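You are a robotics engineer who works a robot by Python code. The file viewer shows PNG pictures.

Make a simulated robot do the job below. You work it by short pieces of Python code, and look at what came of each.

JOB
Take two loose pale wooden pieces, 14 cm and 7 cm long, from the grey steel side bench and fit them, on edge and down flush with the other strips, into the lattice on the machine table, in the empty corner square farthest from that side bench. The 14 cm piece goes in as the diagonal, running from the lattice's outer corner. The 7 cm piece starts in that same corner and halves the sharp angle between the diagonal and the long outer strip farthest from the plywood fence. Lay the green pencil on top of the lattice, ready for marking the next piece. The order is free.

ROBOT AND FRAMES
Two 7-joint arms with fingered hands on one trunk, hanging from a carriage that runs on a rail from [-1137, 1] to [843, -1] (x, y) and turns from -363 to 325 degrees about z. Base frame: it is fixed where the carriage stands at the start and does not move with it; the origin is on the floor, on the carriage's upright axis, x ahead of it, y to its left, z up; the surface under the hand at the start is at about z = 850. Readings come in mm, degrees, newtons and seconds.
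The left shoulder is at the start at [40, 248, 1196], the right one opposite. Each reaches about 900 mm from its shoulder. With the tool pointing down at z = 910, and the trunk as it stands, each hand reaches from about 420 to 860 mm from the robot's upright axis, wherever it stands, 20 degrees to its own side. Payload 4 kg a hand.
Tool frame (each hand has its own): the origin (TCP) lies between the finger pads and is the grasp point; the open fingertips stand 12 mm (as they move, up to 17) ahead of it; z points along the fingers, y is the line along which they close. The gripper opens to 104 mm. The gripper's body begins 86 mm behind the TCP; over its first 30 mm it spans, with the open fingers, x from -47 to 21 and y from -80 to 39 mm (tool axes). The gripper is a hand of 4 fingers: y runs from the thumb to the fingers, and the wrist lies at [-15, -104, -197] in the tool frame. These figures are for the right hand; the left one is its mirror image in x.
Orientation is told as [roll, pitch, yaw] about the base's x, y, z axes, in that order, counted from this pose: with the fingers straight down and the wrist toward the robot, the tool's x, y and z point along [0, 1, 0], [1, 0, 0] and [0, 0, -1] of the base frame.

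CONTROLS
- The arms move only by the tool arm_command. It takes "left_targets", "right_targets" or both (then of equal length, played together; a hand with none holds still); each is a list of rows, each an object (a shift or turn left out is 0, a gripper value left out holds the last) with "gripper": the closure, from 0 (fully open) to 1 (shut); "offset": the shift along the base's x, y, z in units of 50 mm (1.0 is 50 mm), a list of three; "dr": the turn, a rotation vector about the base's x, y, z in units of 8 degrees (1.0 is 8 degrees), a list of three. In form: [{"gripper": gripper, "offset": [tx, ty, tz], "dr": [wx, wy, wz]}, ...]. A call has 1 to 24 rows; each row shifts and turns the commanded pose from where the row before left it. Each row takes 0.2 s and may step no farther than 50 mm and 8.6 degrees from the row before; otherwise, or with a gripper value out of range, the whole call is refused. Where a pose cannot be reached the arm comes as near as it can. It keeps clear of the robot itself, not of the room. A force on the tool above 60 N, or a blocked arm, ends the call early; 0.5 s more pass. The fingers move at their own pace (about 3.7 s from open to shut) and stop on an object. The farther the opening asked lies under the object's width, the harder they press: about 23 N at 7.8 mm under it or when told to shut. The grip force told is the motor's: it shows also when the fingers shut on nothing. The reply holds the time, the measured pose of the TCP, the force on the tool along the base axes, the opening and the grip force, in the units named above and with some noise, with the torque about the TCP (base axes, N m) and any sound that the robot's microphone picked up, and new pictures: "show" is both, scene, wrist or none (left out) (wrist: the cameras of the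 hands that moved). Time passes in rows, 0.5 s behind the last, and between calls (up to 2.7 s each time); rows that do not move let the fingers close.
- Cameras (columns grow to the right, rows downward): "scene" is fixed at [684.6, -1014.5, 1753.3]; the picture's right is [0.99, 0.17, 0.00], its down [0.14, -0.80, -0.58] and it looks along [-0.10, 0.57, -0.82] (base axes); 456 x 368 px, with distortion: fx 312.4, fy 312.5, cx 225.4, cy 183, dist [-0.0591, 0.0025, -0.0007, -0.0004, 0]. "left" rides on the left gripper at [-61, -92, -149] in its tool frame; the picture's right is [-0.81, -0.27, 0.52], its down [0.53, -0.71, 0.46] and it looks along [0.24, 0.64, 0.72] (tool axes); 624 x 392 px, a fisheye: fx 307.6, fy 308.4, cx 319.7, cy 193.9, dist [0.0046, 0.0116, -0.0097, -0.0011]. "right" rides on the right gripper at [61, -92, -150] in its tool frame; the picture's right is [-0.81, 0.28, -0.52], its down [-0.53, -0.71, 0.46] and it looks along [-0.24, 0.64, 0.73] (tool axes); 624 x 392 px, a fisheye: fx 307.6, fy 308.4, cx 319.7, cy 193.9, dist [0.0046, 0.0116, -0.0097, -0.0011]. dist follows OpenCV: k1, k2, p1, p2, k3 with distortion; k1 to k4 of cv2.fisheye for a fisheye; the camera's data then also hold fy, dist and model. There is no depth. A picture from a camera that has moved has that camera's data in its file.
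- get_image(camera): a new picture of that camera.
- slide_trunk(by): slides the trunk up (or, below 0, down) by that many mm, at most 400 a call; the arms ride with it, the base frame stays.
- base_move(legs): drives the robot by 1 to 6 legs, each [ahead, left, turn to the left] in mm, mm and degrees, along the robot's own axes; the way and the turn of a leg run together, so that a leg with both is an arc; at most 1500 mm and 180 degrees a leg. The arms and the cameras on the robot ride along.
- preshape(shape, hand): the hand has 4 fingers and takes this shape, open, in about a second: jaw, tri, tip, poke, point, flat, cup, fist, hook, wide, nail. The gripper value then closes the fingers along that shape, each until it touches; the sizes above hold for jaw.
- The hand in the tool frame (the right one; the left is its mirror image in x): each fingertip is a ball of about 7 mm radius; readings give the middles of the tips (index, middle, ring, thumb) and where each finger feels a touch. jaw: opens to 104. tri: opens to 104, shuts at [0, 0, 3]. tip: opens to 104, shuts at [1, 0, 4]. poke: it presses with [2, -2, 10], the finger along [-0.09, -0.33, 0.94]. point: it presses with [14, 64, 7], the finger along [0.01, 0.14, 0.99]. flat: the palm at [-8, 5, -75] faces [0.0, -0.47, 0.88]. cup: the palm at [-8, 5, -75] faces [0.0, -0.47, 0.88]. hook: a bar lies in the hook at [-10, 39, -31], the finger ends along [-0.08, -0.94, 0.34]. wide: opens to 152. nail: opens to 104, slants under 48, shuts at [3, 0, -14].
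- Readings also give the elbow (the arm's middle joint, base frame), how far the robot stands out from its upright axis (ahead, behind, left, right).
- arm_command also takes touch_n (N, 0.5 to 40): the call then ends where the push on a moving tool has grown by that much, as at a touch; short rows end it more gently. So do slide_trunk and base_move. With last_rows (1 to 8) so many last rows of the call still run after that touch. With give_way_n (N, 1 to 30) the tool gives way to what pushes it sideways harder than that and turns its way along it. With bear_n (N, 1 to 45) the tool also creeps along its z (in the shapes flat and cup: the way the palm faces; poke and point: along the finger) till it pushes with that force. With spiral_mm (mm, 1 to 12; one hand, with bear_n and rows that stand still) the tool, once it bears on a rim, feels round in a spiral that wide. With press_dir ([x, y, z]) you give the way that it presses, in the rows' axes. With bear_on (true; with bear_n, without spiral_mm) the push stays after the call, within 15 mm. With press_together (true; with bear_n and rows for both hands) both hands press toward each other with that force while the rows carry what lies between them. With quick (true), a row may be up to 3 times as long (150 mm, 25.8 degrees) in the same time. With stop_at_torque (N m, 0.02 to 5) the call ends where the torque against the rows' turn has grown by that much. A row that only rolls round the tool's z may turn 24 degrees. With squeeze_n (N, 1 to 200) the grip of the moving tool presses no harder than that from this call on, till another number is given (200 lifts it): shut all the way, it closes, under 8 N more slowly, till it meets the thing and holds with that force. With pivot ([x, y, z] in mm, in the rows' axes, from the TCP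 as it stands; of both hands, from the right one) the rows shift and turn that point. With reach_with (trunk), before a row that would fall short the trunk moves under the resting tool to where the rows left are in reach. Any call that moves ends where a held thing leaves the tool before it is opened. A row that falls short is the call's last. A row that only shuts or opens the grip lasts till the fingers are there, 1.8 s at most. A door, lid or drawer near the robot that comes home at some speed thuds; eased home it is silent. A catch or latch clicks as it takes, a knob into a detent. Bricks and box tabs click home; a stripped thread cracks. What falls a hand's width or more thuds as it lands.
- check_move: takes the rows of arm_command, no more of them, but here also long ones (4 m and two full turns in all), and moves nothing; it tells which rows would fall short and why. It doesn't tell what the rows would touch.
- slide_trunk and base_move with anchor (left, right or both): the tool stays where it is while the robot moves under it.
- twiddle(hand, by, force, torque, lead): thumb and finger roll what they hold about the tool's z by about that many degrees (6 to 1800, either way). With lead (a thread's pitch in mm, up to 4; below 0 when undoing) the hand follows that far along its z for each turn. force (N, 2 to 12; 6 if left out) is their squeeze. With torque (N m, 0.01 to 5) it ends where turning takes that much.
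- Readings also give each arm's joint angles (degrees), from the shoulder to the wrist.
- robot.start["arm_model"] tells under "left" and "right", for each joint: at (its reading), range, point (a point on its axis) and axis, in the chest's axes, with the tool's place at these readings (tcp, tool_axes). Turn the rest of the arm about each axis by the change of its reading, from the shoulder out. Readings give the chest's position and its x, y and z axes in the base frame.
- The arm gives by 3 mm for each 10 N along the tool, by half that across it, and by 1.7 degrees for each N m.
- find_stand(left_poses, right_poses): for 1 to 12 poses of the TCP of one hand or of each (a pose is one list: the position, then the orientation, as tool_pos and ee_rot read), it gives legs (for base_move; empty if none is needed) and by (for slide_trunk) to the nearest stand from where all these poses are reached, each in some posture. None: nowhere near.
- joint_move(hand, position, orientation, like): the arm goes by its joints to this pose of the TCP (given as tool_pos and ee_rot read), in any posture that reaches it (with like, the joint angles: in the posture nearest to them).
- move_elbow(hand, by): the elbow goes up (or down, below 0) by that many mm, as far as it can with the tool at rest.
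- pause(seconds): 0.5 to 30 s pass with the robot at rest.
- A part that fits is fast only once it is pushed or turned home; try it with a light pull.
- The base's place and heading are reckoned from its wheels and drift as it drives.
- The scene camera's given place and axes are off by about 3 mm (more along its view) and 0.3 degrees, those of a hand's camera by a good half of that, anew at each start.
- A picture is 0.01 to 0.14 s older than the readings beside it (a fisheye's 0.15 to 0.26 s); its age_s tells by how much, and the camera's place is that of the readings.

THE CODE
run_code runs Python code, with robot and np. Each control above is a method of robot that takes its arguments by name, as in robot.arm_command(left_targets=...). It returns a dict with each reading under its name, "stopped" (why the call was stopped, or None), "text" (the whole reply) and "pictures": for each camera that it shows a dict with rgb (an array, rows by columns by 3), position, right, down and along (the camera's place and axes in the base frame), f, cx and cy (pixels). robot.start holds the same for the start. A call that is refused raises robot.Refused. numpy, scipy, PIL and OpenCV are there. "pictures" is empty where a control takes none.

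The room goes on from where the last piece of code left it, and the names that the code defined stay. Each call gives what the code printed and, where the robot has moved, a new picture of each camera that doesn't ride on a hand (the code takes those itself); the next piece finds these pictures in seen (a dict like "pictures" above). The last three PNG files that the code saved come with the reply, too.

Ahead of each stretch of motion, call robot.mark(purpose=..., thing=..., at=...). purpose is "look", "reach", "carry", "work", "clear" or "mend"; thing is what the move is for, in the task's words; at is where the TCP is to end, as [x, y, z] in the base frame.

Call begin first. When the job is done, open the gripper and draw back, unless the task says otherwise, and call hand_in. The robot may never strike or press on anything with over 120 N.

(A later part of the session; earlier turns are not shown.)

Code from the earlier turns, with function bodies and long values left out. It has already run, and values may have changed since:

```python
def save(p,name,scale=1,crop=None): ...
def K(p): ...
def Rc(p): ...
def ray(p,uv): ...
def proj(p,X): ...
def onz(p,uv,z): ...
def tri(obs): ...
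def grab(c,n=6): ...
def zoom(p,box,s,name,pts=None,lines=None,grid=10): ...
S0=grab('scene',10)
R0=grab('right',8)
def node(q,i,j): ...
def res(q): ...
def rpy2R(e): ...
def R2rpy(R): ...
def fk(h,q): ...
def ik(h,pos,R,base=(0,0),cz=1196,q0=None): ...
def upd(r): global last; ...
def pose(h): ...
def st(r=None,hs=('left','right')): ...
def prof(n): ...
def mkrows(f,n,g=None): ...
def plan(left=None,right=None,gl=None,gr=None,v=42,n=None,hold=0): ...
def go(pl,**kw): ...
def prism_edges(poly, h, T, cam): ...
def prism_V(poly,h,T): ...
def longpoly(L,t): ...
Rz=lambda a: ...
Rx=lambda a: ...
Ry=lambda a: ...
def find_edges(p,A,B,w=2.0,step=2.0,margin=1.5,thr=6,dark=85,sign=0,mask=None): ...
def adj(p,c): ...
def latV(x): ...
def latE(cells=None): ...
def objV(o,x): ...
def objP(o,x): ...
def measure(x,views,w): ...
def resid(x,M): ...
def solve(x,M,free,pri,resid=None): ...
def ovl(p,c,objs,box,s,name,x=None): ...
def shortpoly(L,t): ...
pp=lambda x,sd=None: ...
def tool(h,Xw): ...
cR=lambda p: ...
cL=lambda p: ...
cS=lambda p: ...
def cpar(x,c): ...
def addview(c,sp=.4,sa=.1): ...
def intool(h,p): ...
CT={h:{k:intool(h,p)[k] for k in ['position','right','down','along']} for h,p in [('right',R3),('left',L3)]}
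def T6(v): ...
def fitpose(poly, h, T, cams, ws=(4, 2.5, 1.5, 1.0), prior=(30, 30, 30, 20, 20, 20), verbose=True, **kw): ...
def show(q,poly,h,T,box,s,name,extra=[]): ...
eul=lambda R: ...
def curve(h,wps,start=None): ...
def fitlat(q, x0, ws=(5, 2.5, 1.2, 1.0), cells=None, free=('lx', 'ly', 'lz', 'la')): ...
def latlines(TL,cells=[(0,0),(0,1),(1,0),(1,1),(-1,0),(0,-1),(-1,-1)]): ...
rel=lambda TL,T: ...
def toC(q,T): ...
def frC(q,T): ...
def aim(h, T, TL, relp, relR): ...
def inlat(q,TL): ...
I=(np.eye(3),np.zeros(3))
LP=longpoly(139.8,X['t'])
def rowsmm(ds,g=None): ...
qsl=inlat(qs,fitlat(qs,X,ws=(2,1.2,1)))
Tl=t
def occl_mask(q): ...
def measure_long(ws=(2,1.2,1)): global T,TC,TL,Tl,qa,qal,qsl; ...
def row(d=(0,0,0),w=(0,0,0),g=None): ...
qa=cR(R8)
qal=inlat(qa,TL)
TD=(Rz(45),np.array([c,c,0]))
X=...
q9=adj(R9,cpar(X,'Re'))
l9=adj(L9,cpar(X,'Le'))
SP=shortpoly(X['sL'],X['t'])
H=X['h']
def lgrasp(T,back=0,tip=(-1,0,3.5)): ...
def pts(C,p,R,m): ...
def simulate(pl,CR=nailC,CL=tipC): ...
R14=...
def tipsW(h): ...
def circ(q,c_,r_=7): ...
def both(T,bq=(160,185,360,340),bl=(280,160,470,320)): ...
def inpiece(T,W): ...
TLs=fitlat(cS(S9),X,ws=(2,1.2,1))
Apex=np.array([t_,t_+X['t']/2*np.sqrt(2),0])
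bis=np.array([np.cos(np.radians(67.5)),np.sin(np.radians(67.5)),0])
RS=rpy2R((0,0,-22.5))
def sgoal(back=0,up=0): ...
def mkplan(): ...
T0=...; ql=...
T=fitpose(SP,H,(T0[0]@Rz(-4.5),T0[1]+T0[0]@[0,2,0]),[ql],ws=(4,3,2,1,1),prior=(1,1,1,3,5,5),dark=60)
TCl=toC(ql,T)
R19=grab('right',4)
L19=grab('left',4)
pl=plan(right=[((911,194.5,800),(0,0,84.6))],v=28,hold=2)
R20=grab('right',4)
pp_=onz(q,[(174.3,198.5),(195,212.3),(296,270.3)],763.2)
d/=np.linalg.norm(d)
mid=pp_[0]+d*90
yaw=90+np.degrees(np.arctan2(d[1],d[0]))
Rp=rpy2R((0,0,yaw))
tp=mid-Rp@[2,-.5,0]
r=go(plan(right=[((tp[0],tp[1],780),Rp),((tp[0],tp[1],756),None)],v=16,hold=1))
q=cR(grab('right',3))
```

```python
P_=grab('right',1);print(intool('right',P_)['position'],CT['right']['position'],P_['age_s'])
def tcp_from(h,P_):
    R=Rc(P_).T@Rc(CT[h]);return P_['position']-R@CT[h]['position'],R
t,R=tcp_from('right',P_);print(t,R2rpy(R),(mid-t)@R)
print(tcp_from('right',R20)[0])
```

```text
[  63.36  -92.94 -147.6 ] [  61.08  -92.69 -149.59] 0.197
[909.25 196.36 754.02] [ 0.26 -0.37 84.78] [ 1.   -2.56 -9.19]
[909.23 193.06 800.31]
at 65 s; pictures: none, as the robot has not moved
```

```python
r=go({'right_targets':[row((.6,-1.8,0))]+[row()]*8},bear_n=3)
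if r['right_mean force'][2]>1.0 or r['right_contact_force'][2]>2:
    r=go({'right_targets':[row(g=1.0)]+[row()]*3},bear_n=3,squeeze_n=5);print(r['right_fingertips'])
    zoom(grab('right',3),(160,130,440,350),4,'a.png')
    if r['right_width']>0.5 or 'right_touch' in r:
        robot.mark(purpose='carry',thing='green pencil',at=[720,-555,877])
        r=go({'right_targets':[row((0,0,4))]+[row((0,0,8))]*3+[row()]});print(r['right_fingertips'])
        R21=grab('right',3);zoom(R21,(160,130,440,350),4,'b.png');S21=grab('scene',4);zoom(S21,(280,70,350,125),14,'c.png')
```

```text
t 67.4 stopped None base [391.5, 0.8, 0.2] chest [392.4, -0.7, 1194.7]
  right tool_pos=[909.8, 194.0, 753.3] ee_rot=[0.1, -0.4, 84.8] contact_force=[-2.0, -1.1, 3.4] torque=[0.03, 0.0, 0.06] width=18.0 grasp_force=0.0 joint angles=[58.8, -5.6, -82.0, 50.9, 81.6, -47.0, -38.2] elbow=[708.9, -185.2, 1037.4]
  > left_mean force: [0.08, 0.01, 0.06]
  > left_touch: [[-0.9, 2.1, 3.9], -, -, [0.4, -5.0, 3.1]]
  > right_mean force: [-0.54, -0.24, 2.91]
  > right_touch: [[6.0, 11.6, -7.2], -, -, -]
t 69.3 stopped None base [391.5, 0.8, 0.2] chest [392.4, -0.8, 1194.7]
  right tool_pos=[909.7, 193.5, 752.8] ee_rot=[0.1, -0.3, 84.9] contact_force=[-0.7, -1.4, 2.2] torque=[0.05, 0.05, 0.02] width=3.2 grasp_force=4.5 joint angles=[58.7, -5.6, -82.0, 51.0, 81.4, -47.0, -38.0] elbow=[708.2, -188.7, 1032.6]
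  > left_mean force: [-0.05, -0.08, -0.17]
  > left_touch: [[-0.9, 2.4, 4.4], -, -, [0.0, -5.3, 2.8]]
  > right_mean force: [-0.46, -0.16, 2.85]
  > right_touch: [[3.9, 3.0, -8.9], -, -, [3.0, -6.2, -11.8]]
[[4.6, 5.9, -14.0], [-7.7, -4.2, -54.6], [-24.3, -6.2, -63.1], [3.0, -11.7, -14.7]]
t 70.5 stopped None base [391.5, 0.8, 0.2] chest [392.4, -0.8, 1195.1]
  right tool_pos=[910.6, 194.4, 780.0] ee_rot=[0.1, -0.3, 84.9] contact_force=[-0.8, -0.3, 0.4] torque=[0.03, 0.04, 0.0] width=2.7 grasp_force=4.9 joint angles=[62.7, -3.6, -85.3, 55.4, 84.0, -47.0, -33.9] elbow=[722.3, -195.0, 1051.3]
  > left_touch: [[-0.4, 1.9, 4.3], -, -, [-0.5, -5.1, 2.7]]
  > right_touch: [[2.9, 1.1, -10.0], -, -, [3.2, -5.6, -12.0]]
[[4.6, 5.9, -14.0], [-8.3, -2.8, -57.0], [-25.1, -5.7, -64.2], [3.1, -10.7, -15.2]]
at 71 s; pictures: scene, a.png, b.png, c.png
```

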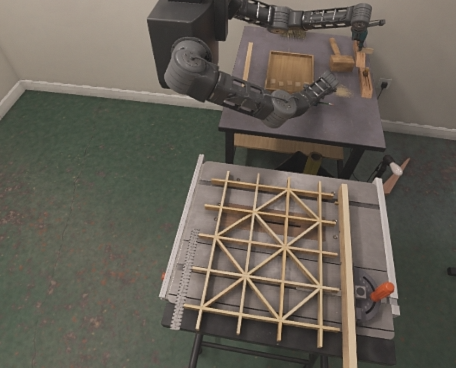

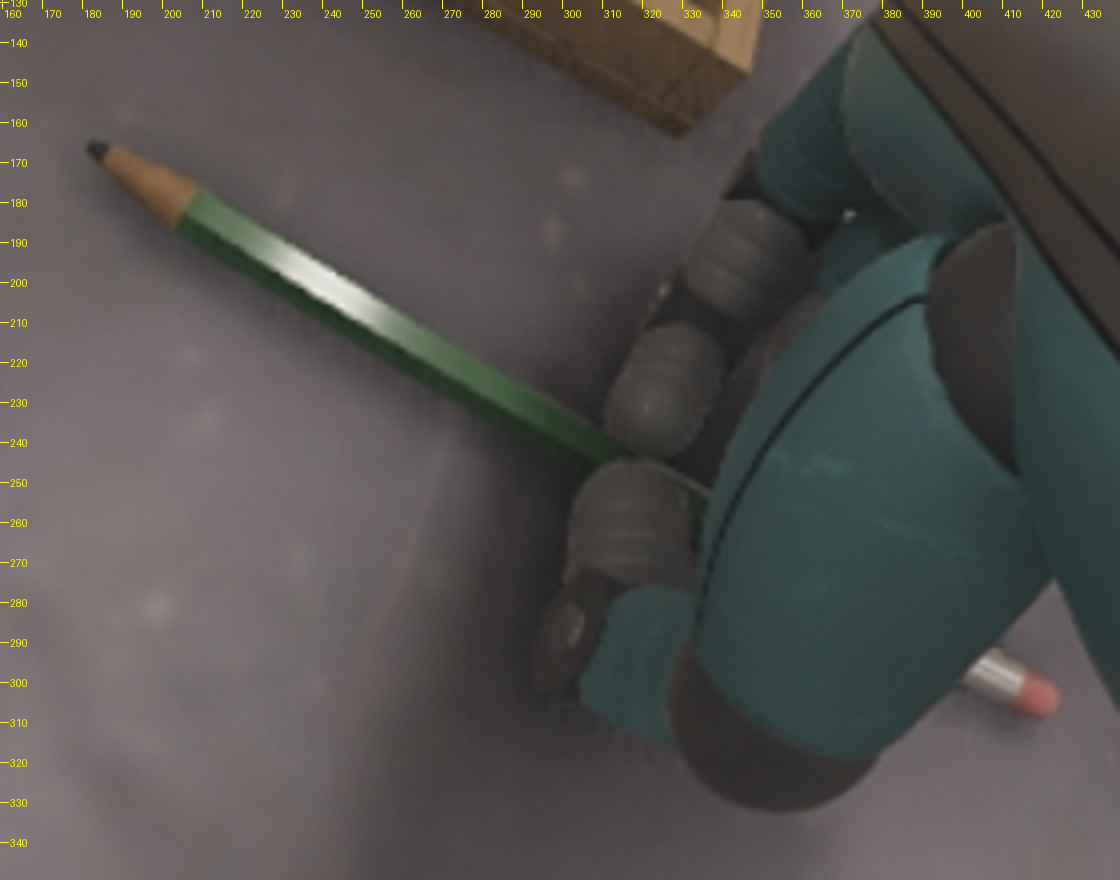

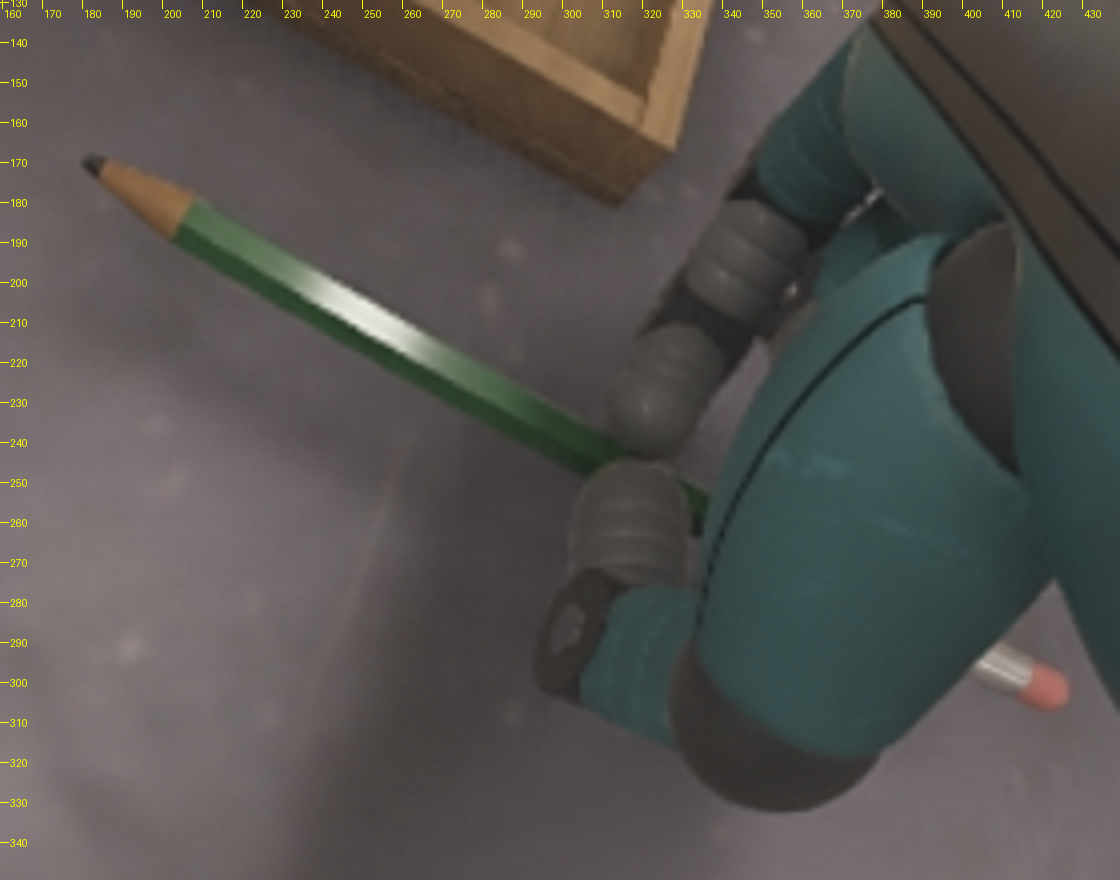

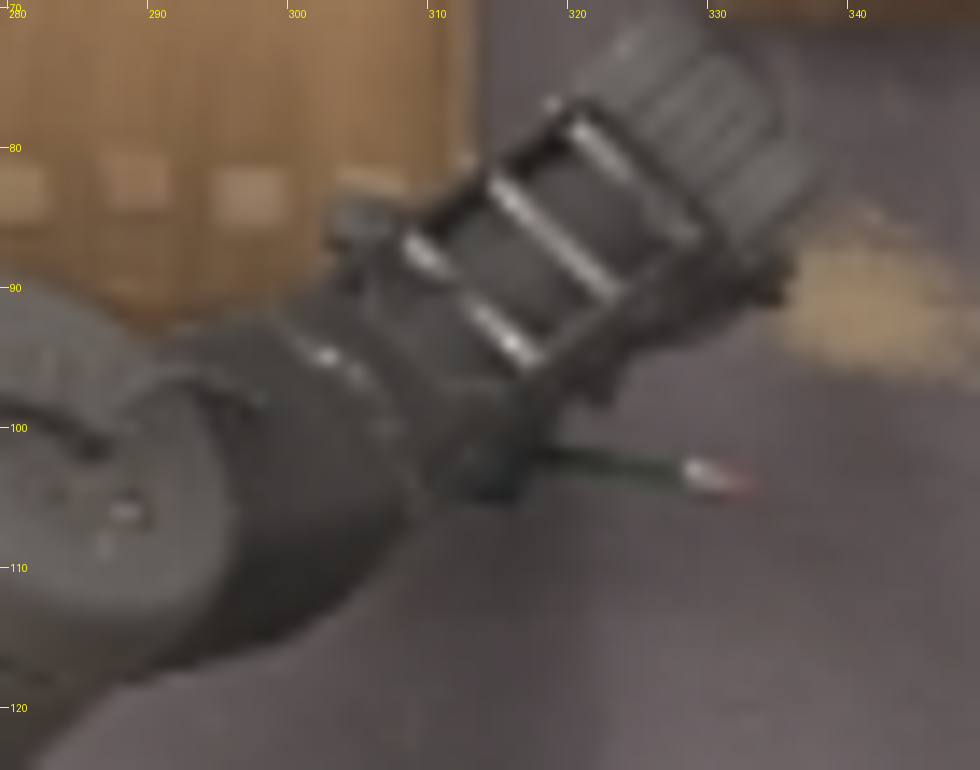

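```python
pl=plan(right=[((905,175,850),(0,0,82)),((835,-170,965),(0,0,45)),((735,-500,955),(0,0,5)),((721,-556,920),(0,0,0))],n=22,hold=2)
print(max(np.linalg.norm(w['offset'])*50 for w in pl['right_targets']));ck=robot.check_move(**pl)['text'];print(ck)
if 'every row is in reach' in ck:
    r=go(pl);R22=grab('right',4);S22=grab('scene',5);save(R22,'r.png',2);zoom(S22,(200,170,320,280),9,'s.png')
```

```text
43.29113109430798
every row is in reach
right fingertips at the last pose, as now bent (base frame): [[726.0, -552.0, 934.0], [717.0, -564.0, 977.0], [715.0, -581.0, 984.0], [709.0, -553.0, 935.0]]
t 75.4 stopped None base [391.5, 0.8, 0.2] chest [394.6, -0.7, 1194.6]
  right tool_pos=[720.0, -557.2, 917.9] ee_rot=[-0.2, 0.0, 0.1] contact_force=[0.1, 0.5, -0.6] torque=[0.01, -0.02, 0.04] width=2.2 grasp_force=5.4 joint angles=[69.2, 123.7, -91.6, 122.9, 90.1, -30.9, -1.3] elbow=[291.0, -536.7, 1247.8]
  > left_mean force: [-0.21, 0.4, -0.14]
  > left_touch: [[-1.1, 2.3, 3.7], -, -, [0.4, -5.1, 3.6]]
  > right_mean force: [0.1, -0.3, -0.34]
  > right_touch: [[3.4, 0.3, -10.5], -, -, [3.0, -6.5, -12.4]]
at 75 s; pictures: scene, r.png, s.png
```

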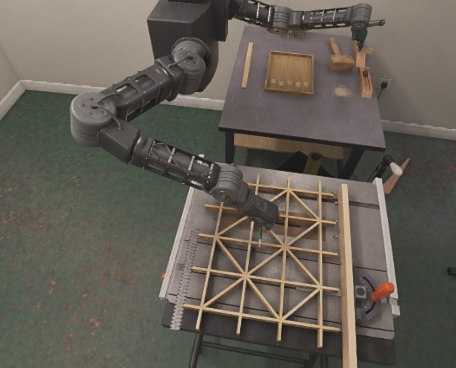

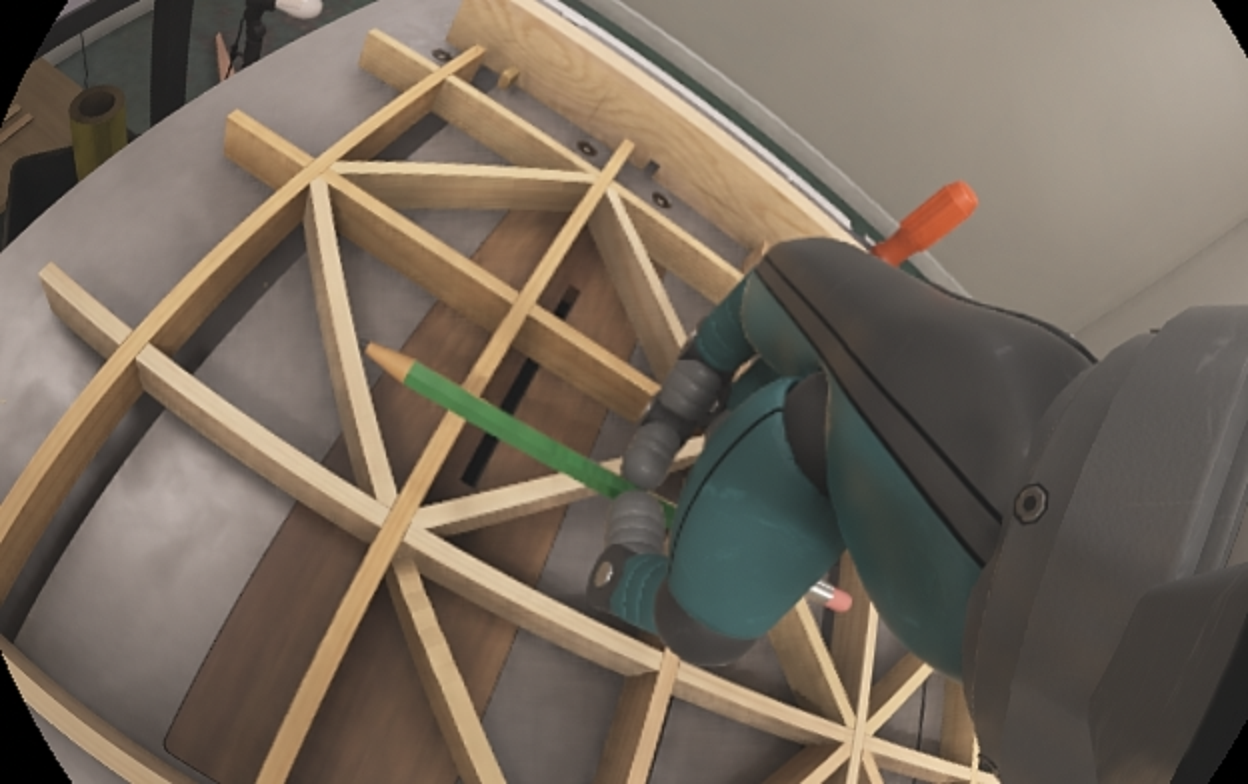

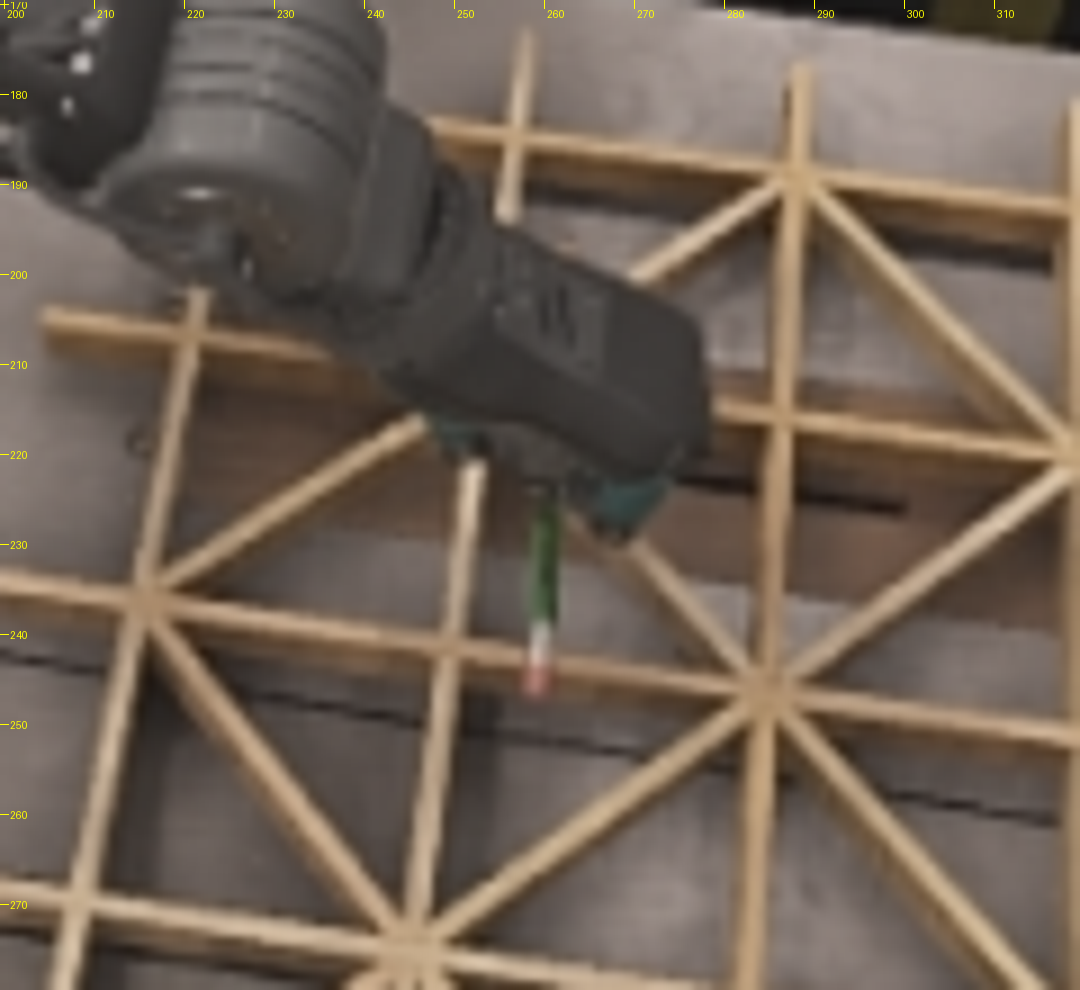

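```python
y=dict(X);y['T']=TLs;TL=fitlat(cR(R22),y)
p,R=pose('right');zt=TL[1][2]-7
r=go(plan(right=[((721,-556.5,zt+5),None)],v=14))
r=go({'right_targets':[row((0,0,-1))]*7+[row(),row()]},touch_n=1.2)
R23=grab('right',3);zoom(R23,(140,130,460,370),4,'a.png')
```

```text
lat fit 956 0.16 sd [0.07 0.03 0.11 0.02 0.02 0.01] -> [ 587.27 -819.46  883.25] [0.11 0.03 0.54]
t 76.6 stopped None base [391.5, 0.8, 0.2] chest [394.6, -1.6, 1195.0]
  right tool_pos=[721.2, -555.2, 883.6] ee_rot=[-0.3, 0.0, 0.1] contact_force=[0.2, -0.4, 0.8] torque=[0.03, -0.04, 0.01] width=2.2 grasp_force=5.4 joint angles=[69.3, 120.7, -97.2, 121.1, 84.5, -26.2, 1.8] elbow=[305.3, -543.6, 1241.4]
  > left_touch: [[-1.4, 1.9, 4.0], -, -, [0.3, -5.1, 2.9]]
  > right_touch: [[3.0, 0.2, -11.5], -, -, [2.8, -5.6, -11.9]]
t 78.6 stopped None base [391.5, 0.8, 0.2] chest [394.7, -1.7, 1195.0]
  right tool_pos=[722.0, -555.7, 876.4] ee_rot=[-0.3, 0.0, 0.1] contact_force=[0.8, 0.2, 0.5] torque=[0.01, -0.03, 0.01] width=2.2 grasp_force=5.3 joint angles=[69.0, 120.0, -98.0, 120.7, 83.5, -25.2, 2.5] elbow=[308.0, -545.0, 1239.0]
  > left_mean force: [0.61, 0.01, -0.07]
  > left_touch: [[-0.6, 2.0, 4.2], -, -, [0.1, -5.6, 3.0]]
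  > right_mean force: [-0.19, 0.14, 0.65]
  > right_touch: [[3.3, 1.0, -10.9], -, -, [2.5, -6.0, -11.7]]
at 79 s; pictures: scene, a.png
```

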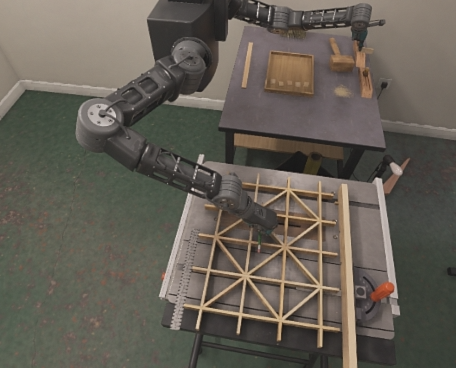

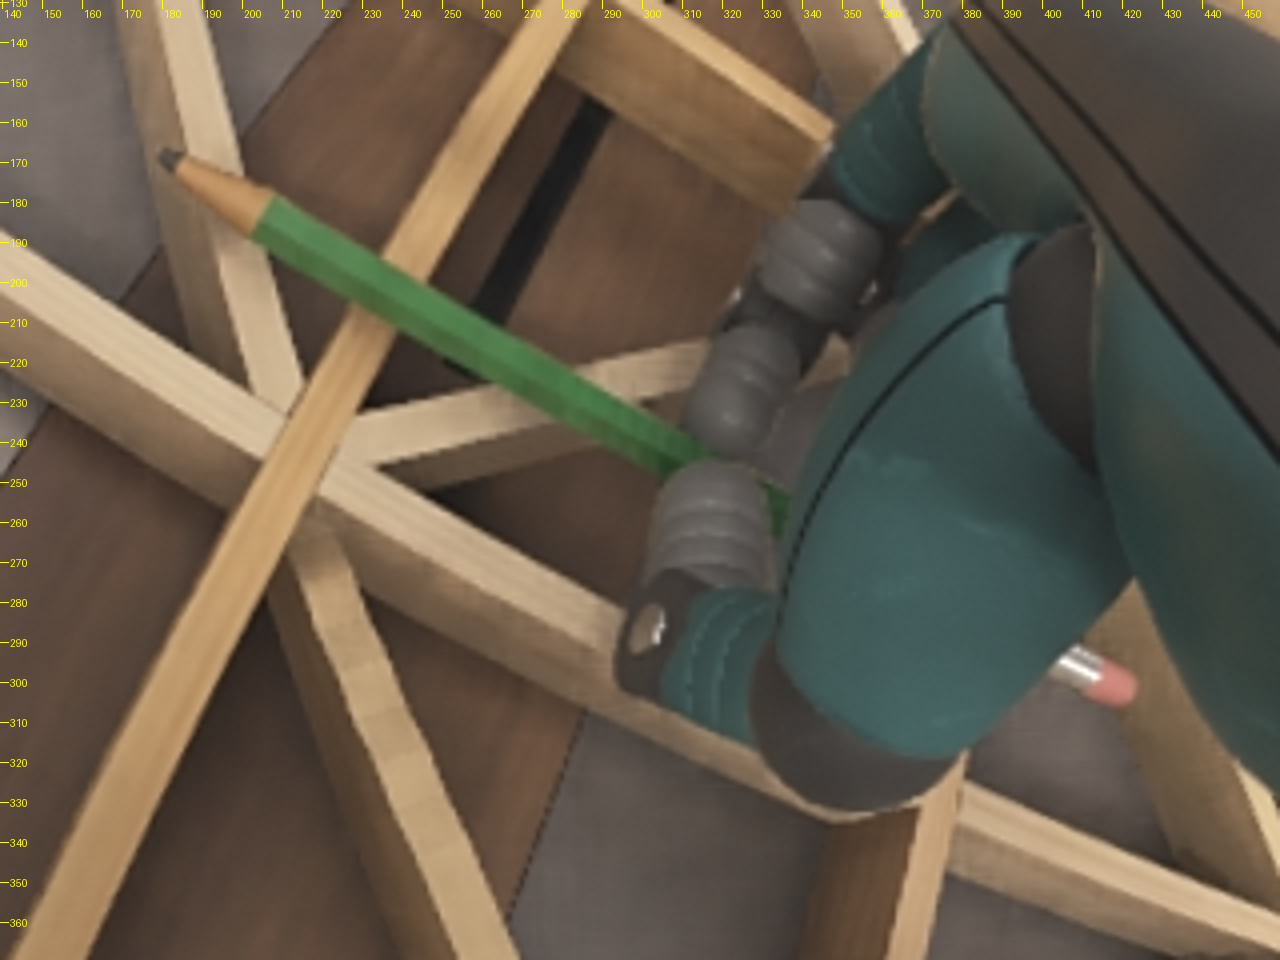

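```python
robot.mark(purpose='clear',thing='green pencil',at=[700,-540,1000])
r=go({'right_targets':[row(g=1-20/104),row((0,0,4)),row((0,0,10)),row((0,0,20)),row((-4,3,32)),row((-9,6,34)),row((-9,6,24)),row()]})
R24=grab('right',3);S24=grab('scene',4);save(R24,'r.png',2);zoom(S24,(200,170,320,280),9,'s.png')
qs=cS(S0);q0=adj(R0,cpar(X,'Ra'))
print('lamp',*tri([(qs,(396,168.5)),(q0,(204,28))]));print('handle',*tri([(qs,(389,286)),(q0,(438,109))]));print('fence',*tri([(qs,(344,184)),(q0,(305,48))]))
print('room corner',onz(qs,[(22,88),(0,115)],0))
```

```text
t 81.2 stopped None base [391.5, 0.8, 0.2] chest [394.7, -1.6, 1195.2]
  right tool_pos=[698.0, -541.2, 1000.2] ee_rot=[-0.3, 0.0, 0.1] contact_force=[-0.1, 0.1, 0.5] torque=[-0.03, 0.0, -0.02] width=20.2 grasp_force=0.1 joint angles=[72.8, 132.3, -81.3, 129.7, 98.0, -42.6, -3.3] elbow=[250.8, -511.4, 1258.8]
  > left_touch: [[-1.5, 2.3, 4.0], -, -, [-0.1, -5.1, 2.6]]
lamp [1373.97   64.65  538.89] [[-0.2, 0.5], [-0.1, -0.6]]
handle [1058.45 -713.61  968.39] [[-0.1, 0.2], [-0.0, -0.2]]
fence [ 977.14 -363.09  912.71] [[0.2, -0.3], [0.1, 0.5]]
room corner [[-1518.62   939.92     0.  ]
 [-1511.78   580.58     0.  ]]
at 81 s; pictures: scene, r.png, s.png
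```

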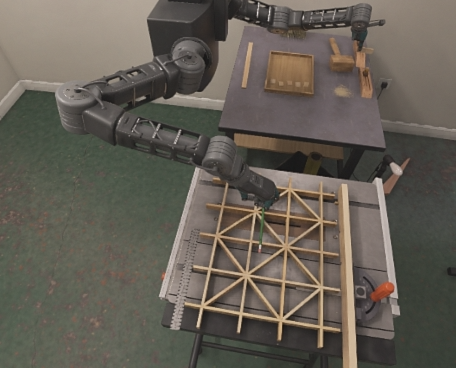

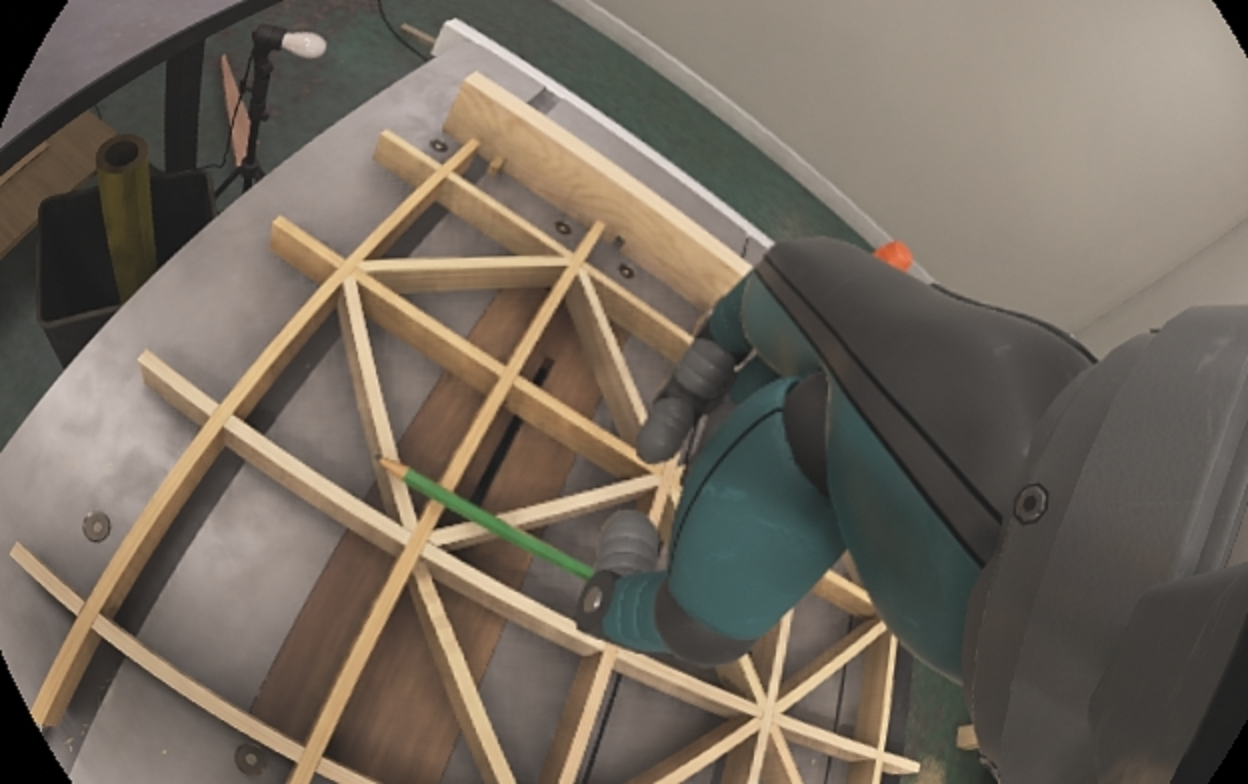

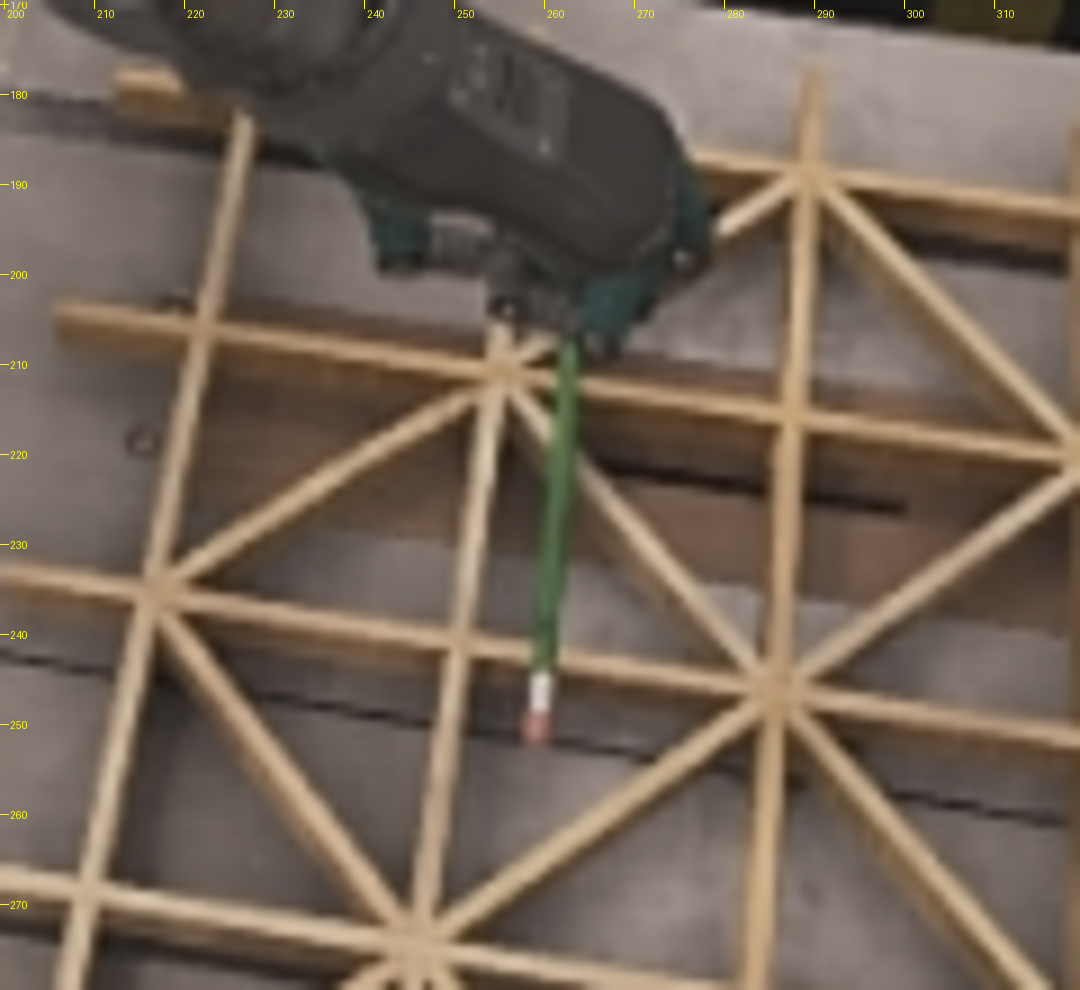

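```python
y=dict(X);y['T']=(TLs[0],TLs[1]+[2,1,0]);TLs=fitlat(cS(S24),y,ws=(2,1.2,1))
ql=cL(grab('left',3));T0=frC(ql,TCl);T=fitpose(SP,H,T0,[ql],ws=(3,2,1,1),prior=(.5,.5,.5,2,2,3),dark=60);print('change in hand',eul(T0[0].T@T[0]),'lowest',prism_V(SP,H,T)[:,2].min())
robot.mark(purpose='carry',thing='7 cm wooden piece',at=[617,-754,882])
r=upd(robot.base_move(legs=[[0,0,-103.3]]));st(r)
L25=grab('left',3);S25=grab('scene',4);save(L25,'l.png',2)
```

```text
lat fit 309 0.11 sd [0.19 0.33 0.94 0.11 0.13 0.06] -> [ 588.56 -817.94  883.59] [ 0.01  0.04 -0.06]
fit [(181, 0.13)] sd [0.16 0.2  0.42 0.21 0.72 0.41]
change in hand [ 2.26 -0.18  1.2 ] lowest 948.2460504879394
t 86.0 stopped None base [393.9, 1.0, -103.3] chest [394.8, -1.7, 1195.2]
  left tool_pos=[619.2, -754.5, 972.3] ee_rot=[-13.7, -0.3, -15.8] contact_force=[0.8, -0.4, -0.2] torque=[0.01, -0.02, -0.01] width=2.8 grasp_force=7.5 joint angles=[56.3, 30.1, -36.6, 73.7, 8.5, -107.1, 100.6] elbow=[710.8, -378.6, 1053.7]
  right tool_pos=[-200.2, -171.8, 1000.2] ee_rot=[-0.2, -0.1, -103.4] contact_force=[-0.3, -0.3, 0.7] torque=[0.02, 0.02, 0.02] width=20.2 grasp_force=0.0 joint angles=[72.9, 132.3, -81.3, 129.6, 98.0, -42.6, -3.3] elbow=[-65.7, 262.0, 1255.9]
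  > left_touch: [[-0.4, 2.5, 4.0], -, -, [0.8, -5.6, 2.1]]
at 86 s; pictures: scene, l.png
```

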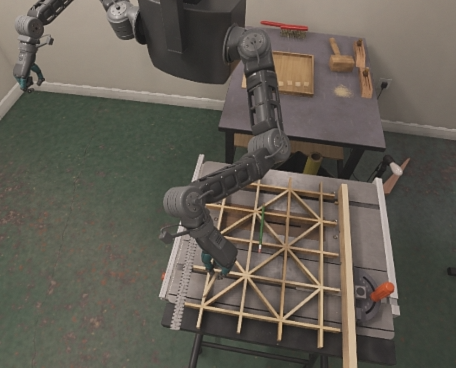

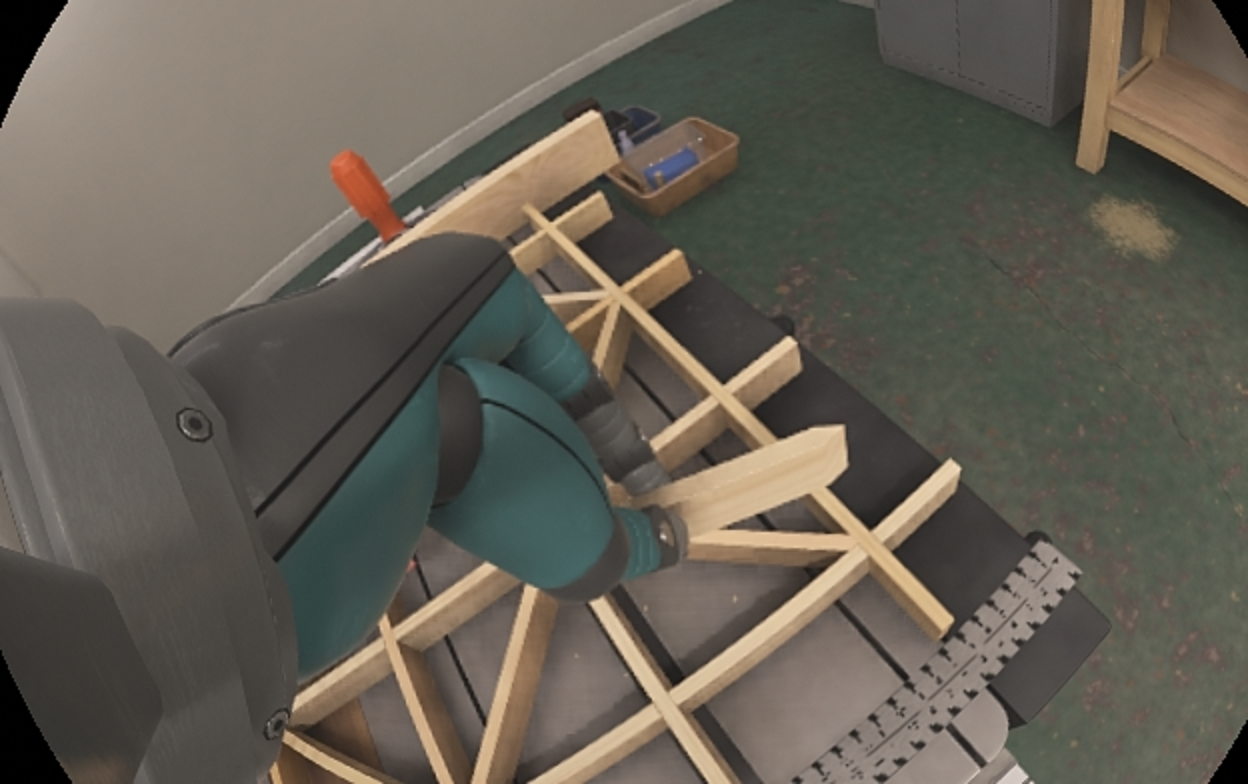

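```python
def measure_short(ws=(3,2,1.2,1),lw=(6,3,1.5,1),box=(280,170,480,340),prior=(.7,.7,.7,2,3,3)):
    global TL,TLs,TCl,T,Tl,qa,qal,qsl
    qa=cL(grab('left',4));y=dict(X);y['T']=TL;TL=fitlat(qa,y,ws=lw);qal=inlat(qa,TL)
    qs=cS(grab('scene',5));y['T']=TLs;TLs=fitlat(qs,y,ws=(2,1.2,1));qsl=inlat(qs,TLs)
    t=frC(qal,TCl)
    t=fitpose(SP,H,t,[qal],ws=ws,prior=(.3,.3,.3,1,1,3),dark=60,verbose=False)
    Tl=fitpose(SP,H,t,[qal,qsl,qsl],ws=(1.2,1,1),prior=prior,dark=60);TCl=toC(qal,Tl);T=frC(qa,TCl)
    desc(t);desc(Tl)
    V=prism_V(LP,H,TD);dl=[(V[2],V[1],'blue'),(V[4],V[5],'blue')];G=prism_V(SP,H,sgoal());gl=[(G[6+i],G[6+(i+1)%6],'lime') for i in range(6)]
    show(qal,SP,H,Tl,box,6,'a.png',extra=latlines(I)+dl+gl);zoom(qal,box,6,'b.png');show(qsl,SP,H,Tl,(185,255,250,320),15,'c.png',extra=latlines(I)+dl)
def desc(t):
    V=prism_V(SP,H,t);f=lambda P:((P-Apex)@np.array([bis,[bis[1],-bis[0],0],[0,0,1]]).T).round(2).tolist()
    print('(along,toward diag,up): tip top',f(V[10]),'tip bottom',f(V[4]),'blunt top',f(V[7]),'blunt bottom',f(V[1]),'rot',eul(RS.T@t[0]))
TL=TLs;measure_short()
```

```text
lat fit 399 0.08 sd [0.06 0.05 0.15 0.05 0.05 0.03] -> [ 588.96 -817.39  884.41] [-0.14  0.18 -0.06]
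lat fit 293 0.1 sd [0.21 0.35 1.02 0.11 0.13 0.06] -> [ 588.5  -818.03  883.93] [-0.02  0.04 -0.06]
fit [(168, 0.2), (31, 0.24), (31, 0.24)] sd [0.16 0.15 0.26 0.21 0.59 0.37]
(along,toward diag,up): tip top [-2.63, 4.99, 89.93] tip bottom [-2.47, 3.97, 66.35] blunt top [69.19, 0.73, 90.6] blunt bottom [69.35, -0.29, 67.02] rot [ 2.46  0.53 -3.39]
(along,toward diag,up): tip top [-2.83, 5.27, 89.56] tip bottom [-2.55, 4.01, 65.99] blunt top [68.97, 0.74, 90.66] blunt bottom [69.25, -0.53, 67.09] rot [ 3.03  0.88 -3.62]
at 86 s; pictures: a.png, b.png, c.png
```

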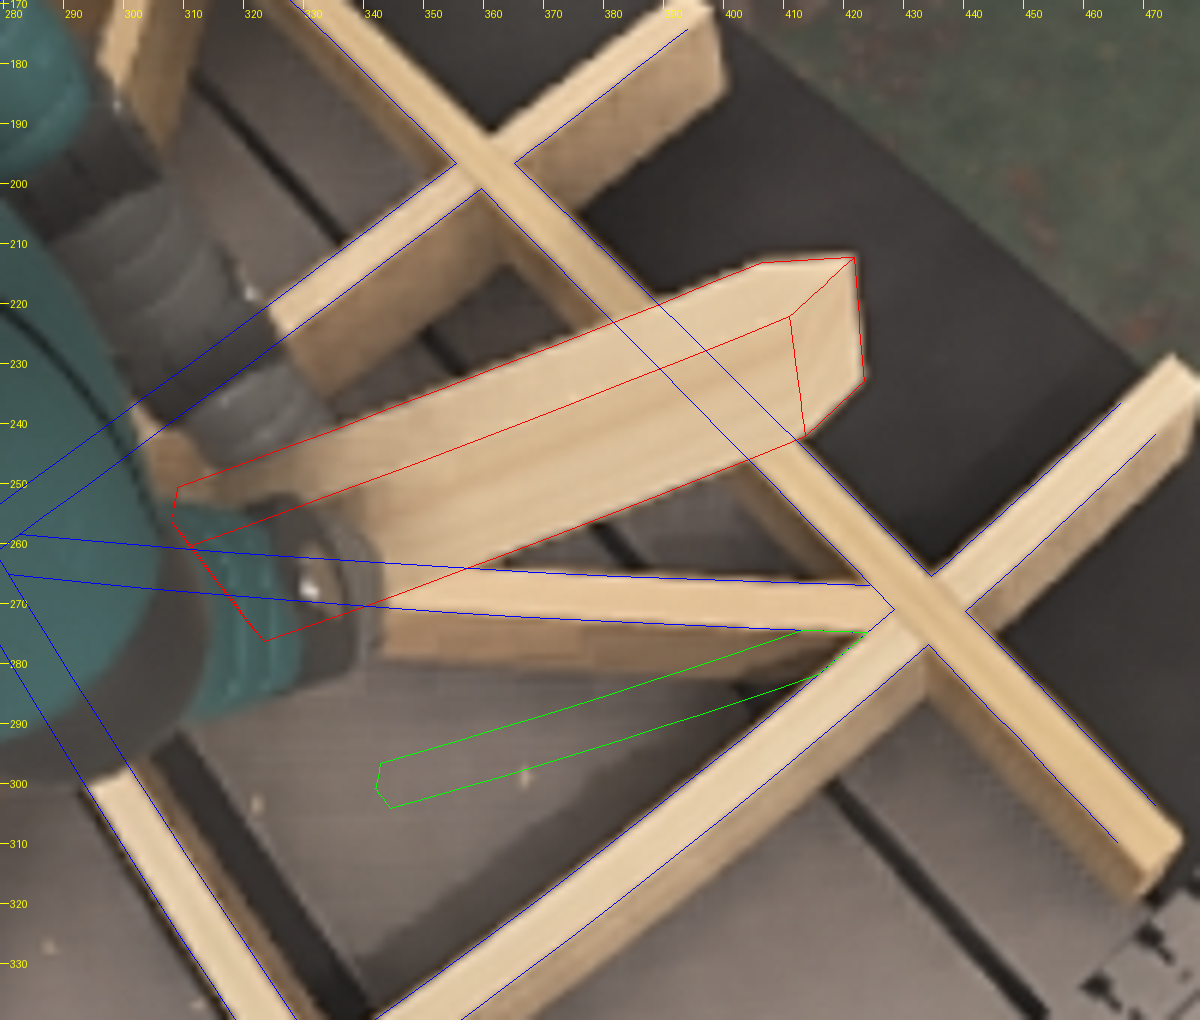

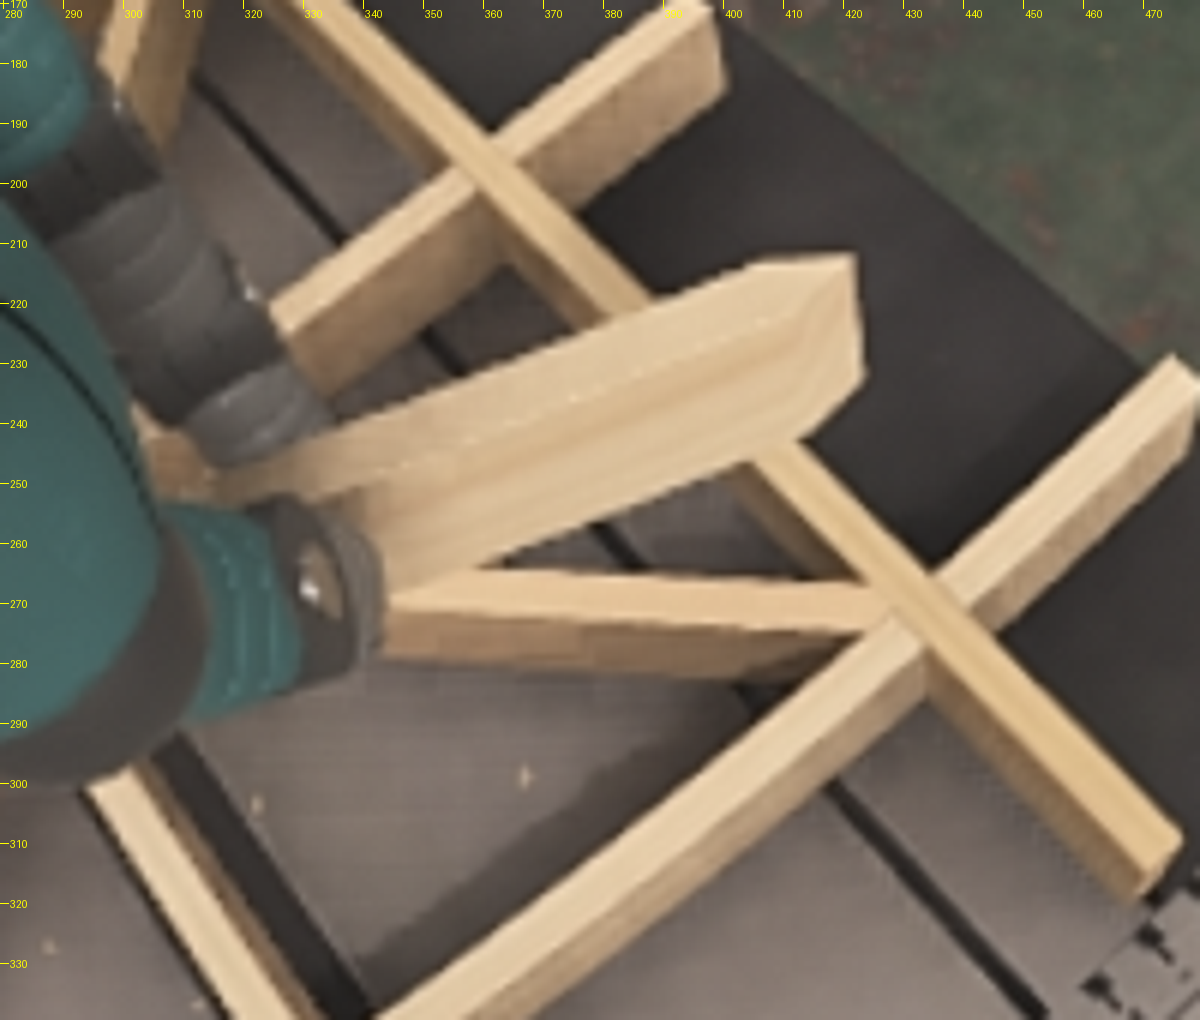

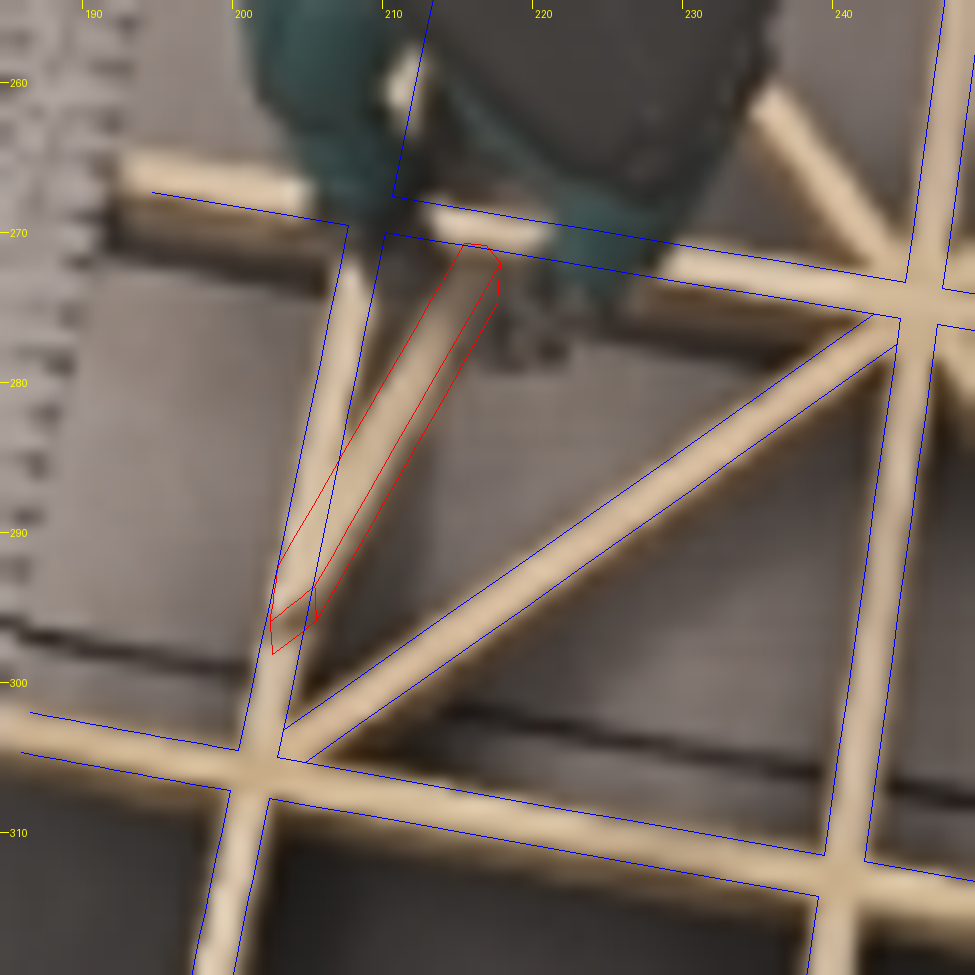

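```python
Rg,pg=sgoal(7,H+4);tp,tR=aim('left',T,TL,pg,Rg@Rx(.5));print(tp,R2rpy(tR))
pl=plan(left=[(tp,tR)],v=16,hold=2);ck=robot.check_move(**pl)['text'];print(ck)
if 'every row is in reach' in ck:r=go(pl);measure_short()
```

```text
[ 621.84 -745.24  909.45] [-14.73  -2.79 -19.4 ]
every row is in reach
left fingertips at the last pose, as now bent (base frame): [[626.0, -749.0, 905.0], [624.0, -722.0, 964.0], [628.0, -704.0, 966.0], [612.0, -743.0, 905.0]]
t 87.7 stopped None base [393.8, 1.0, -103.3] chest [394.6, -1.6, 1195.2]
  left tool_pos=[619.9, -744.5, 909.8] ee_rot=[-14.9, -2.8, -19.4] contact_force=[-0.1, -0.4, 0.8] torque=[0.04, -0.03, 0.03] width=1.7 grasp_force=7.6 joint angles=[48.4, 31.9, -37.6, 77.3, 6.2, -100.4, 102.7] elbow=[726.9, -358.7, 1020.9]
  > left_mean force: [0.44, -0.27, -0.17]
  > left_touch: [[-1.1, 2.2, 4.1], -, -, [-1.0, -4.9, 3.5]]
  > right_mean force: [0.25, 0.01, -0.49]
lat fit 384 0.11 sd [0.05 0.04 0.09 0.05 0.03 0.02] -> [ 587.93 -816.84  881.4 ] [-0.09  0.23  0.02]
lat fit 288 0.11 sd [0.21 0.36 1.02 0.11 0.13 0.06] -> [ 588.47 -818.    883.85] [-0.01  0.03 -0.07]
fit [(196, 0.16), (26, 0.11), (26, 0.11)] sd [0.13 0.15 0.24 0.19 0.54 0.34]
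(along,toward diag,up): tip top [6.6, 2.87, 29.78] tip bottom [6.6, 2.9, 6.18] blunt top [78.52, 0.52, 29.76] blunt bottom [78.51, 0.55, 6.15] rot [-0.08 -0.02 -1.87]
(along,toward diag,up): tip top [6.44, 3.02, 29.57] tip bottom [6.53, 3.09, 5.96] blunt top [78.34, 0.45, 29.86] blunt bottom [78.44, 0.51, 6.25] rot [-0.16  0.23 -2.05]
at 88 s; pictures: scene, a.png, b.png, c.png
```

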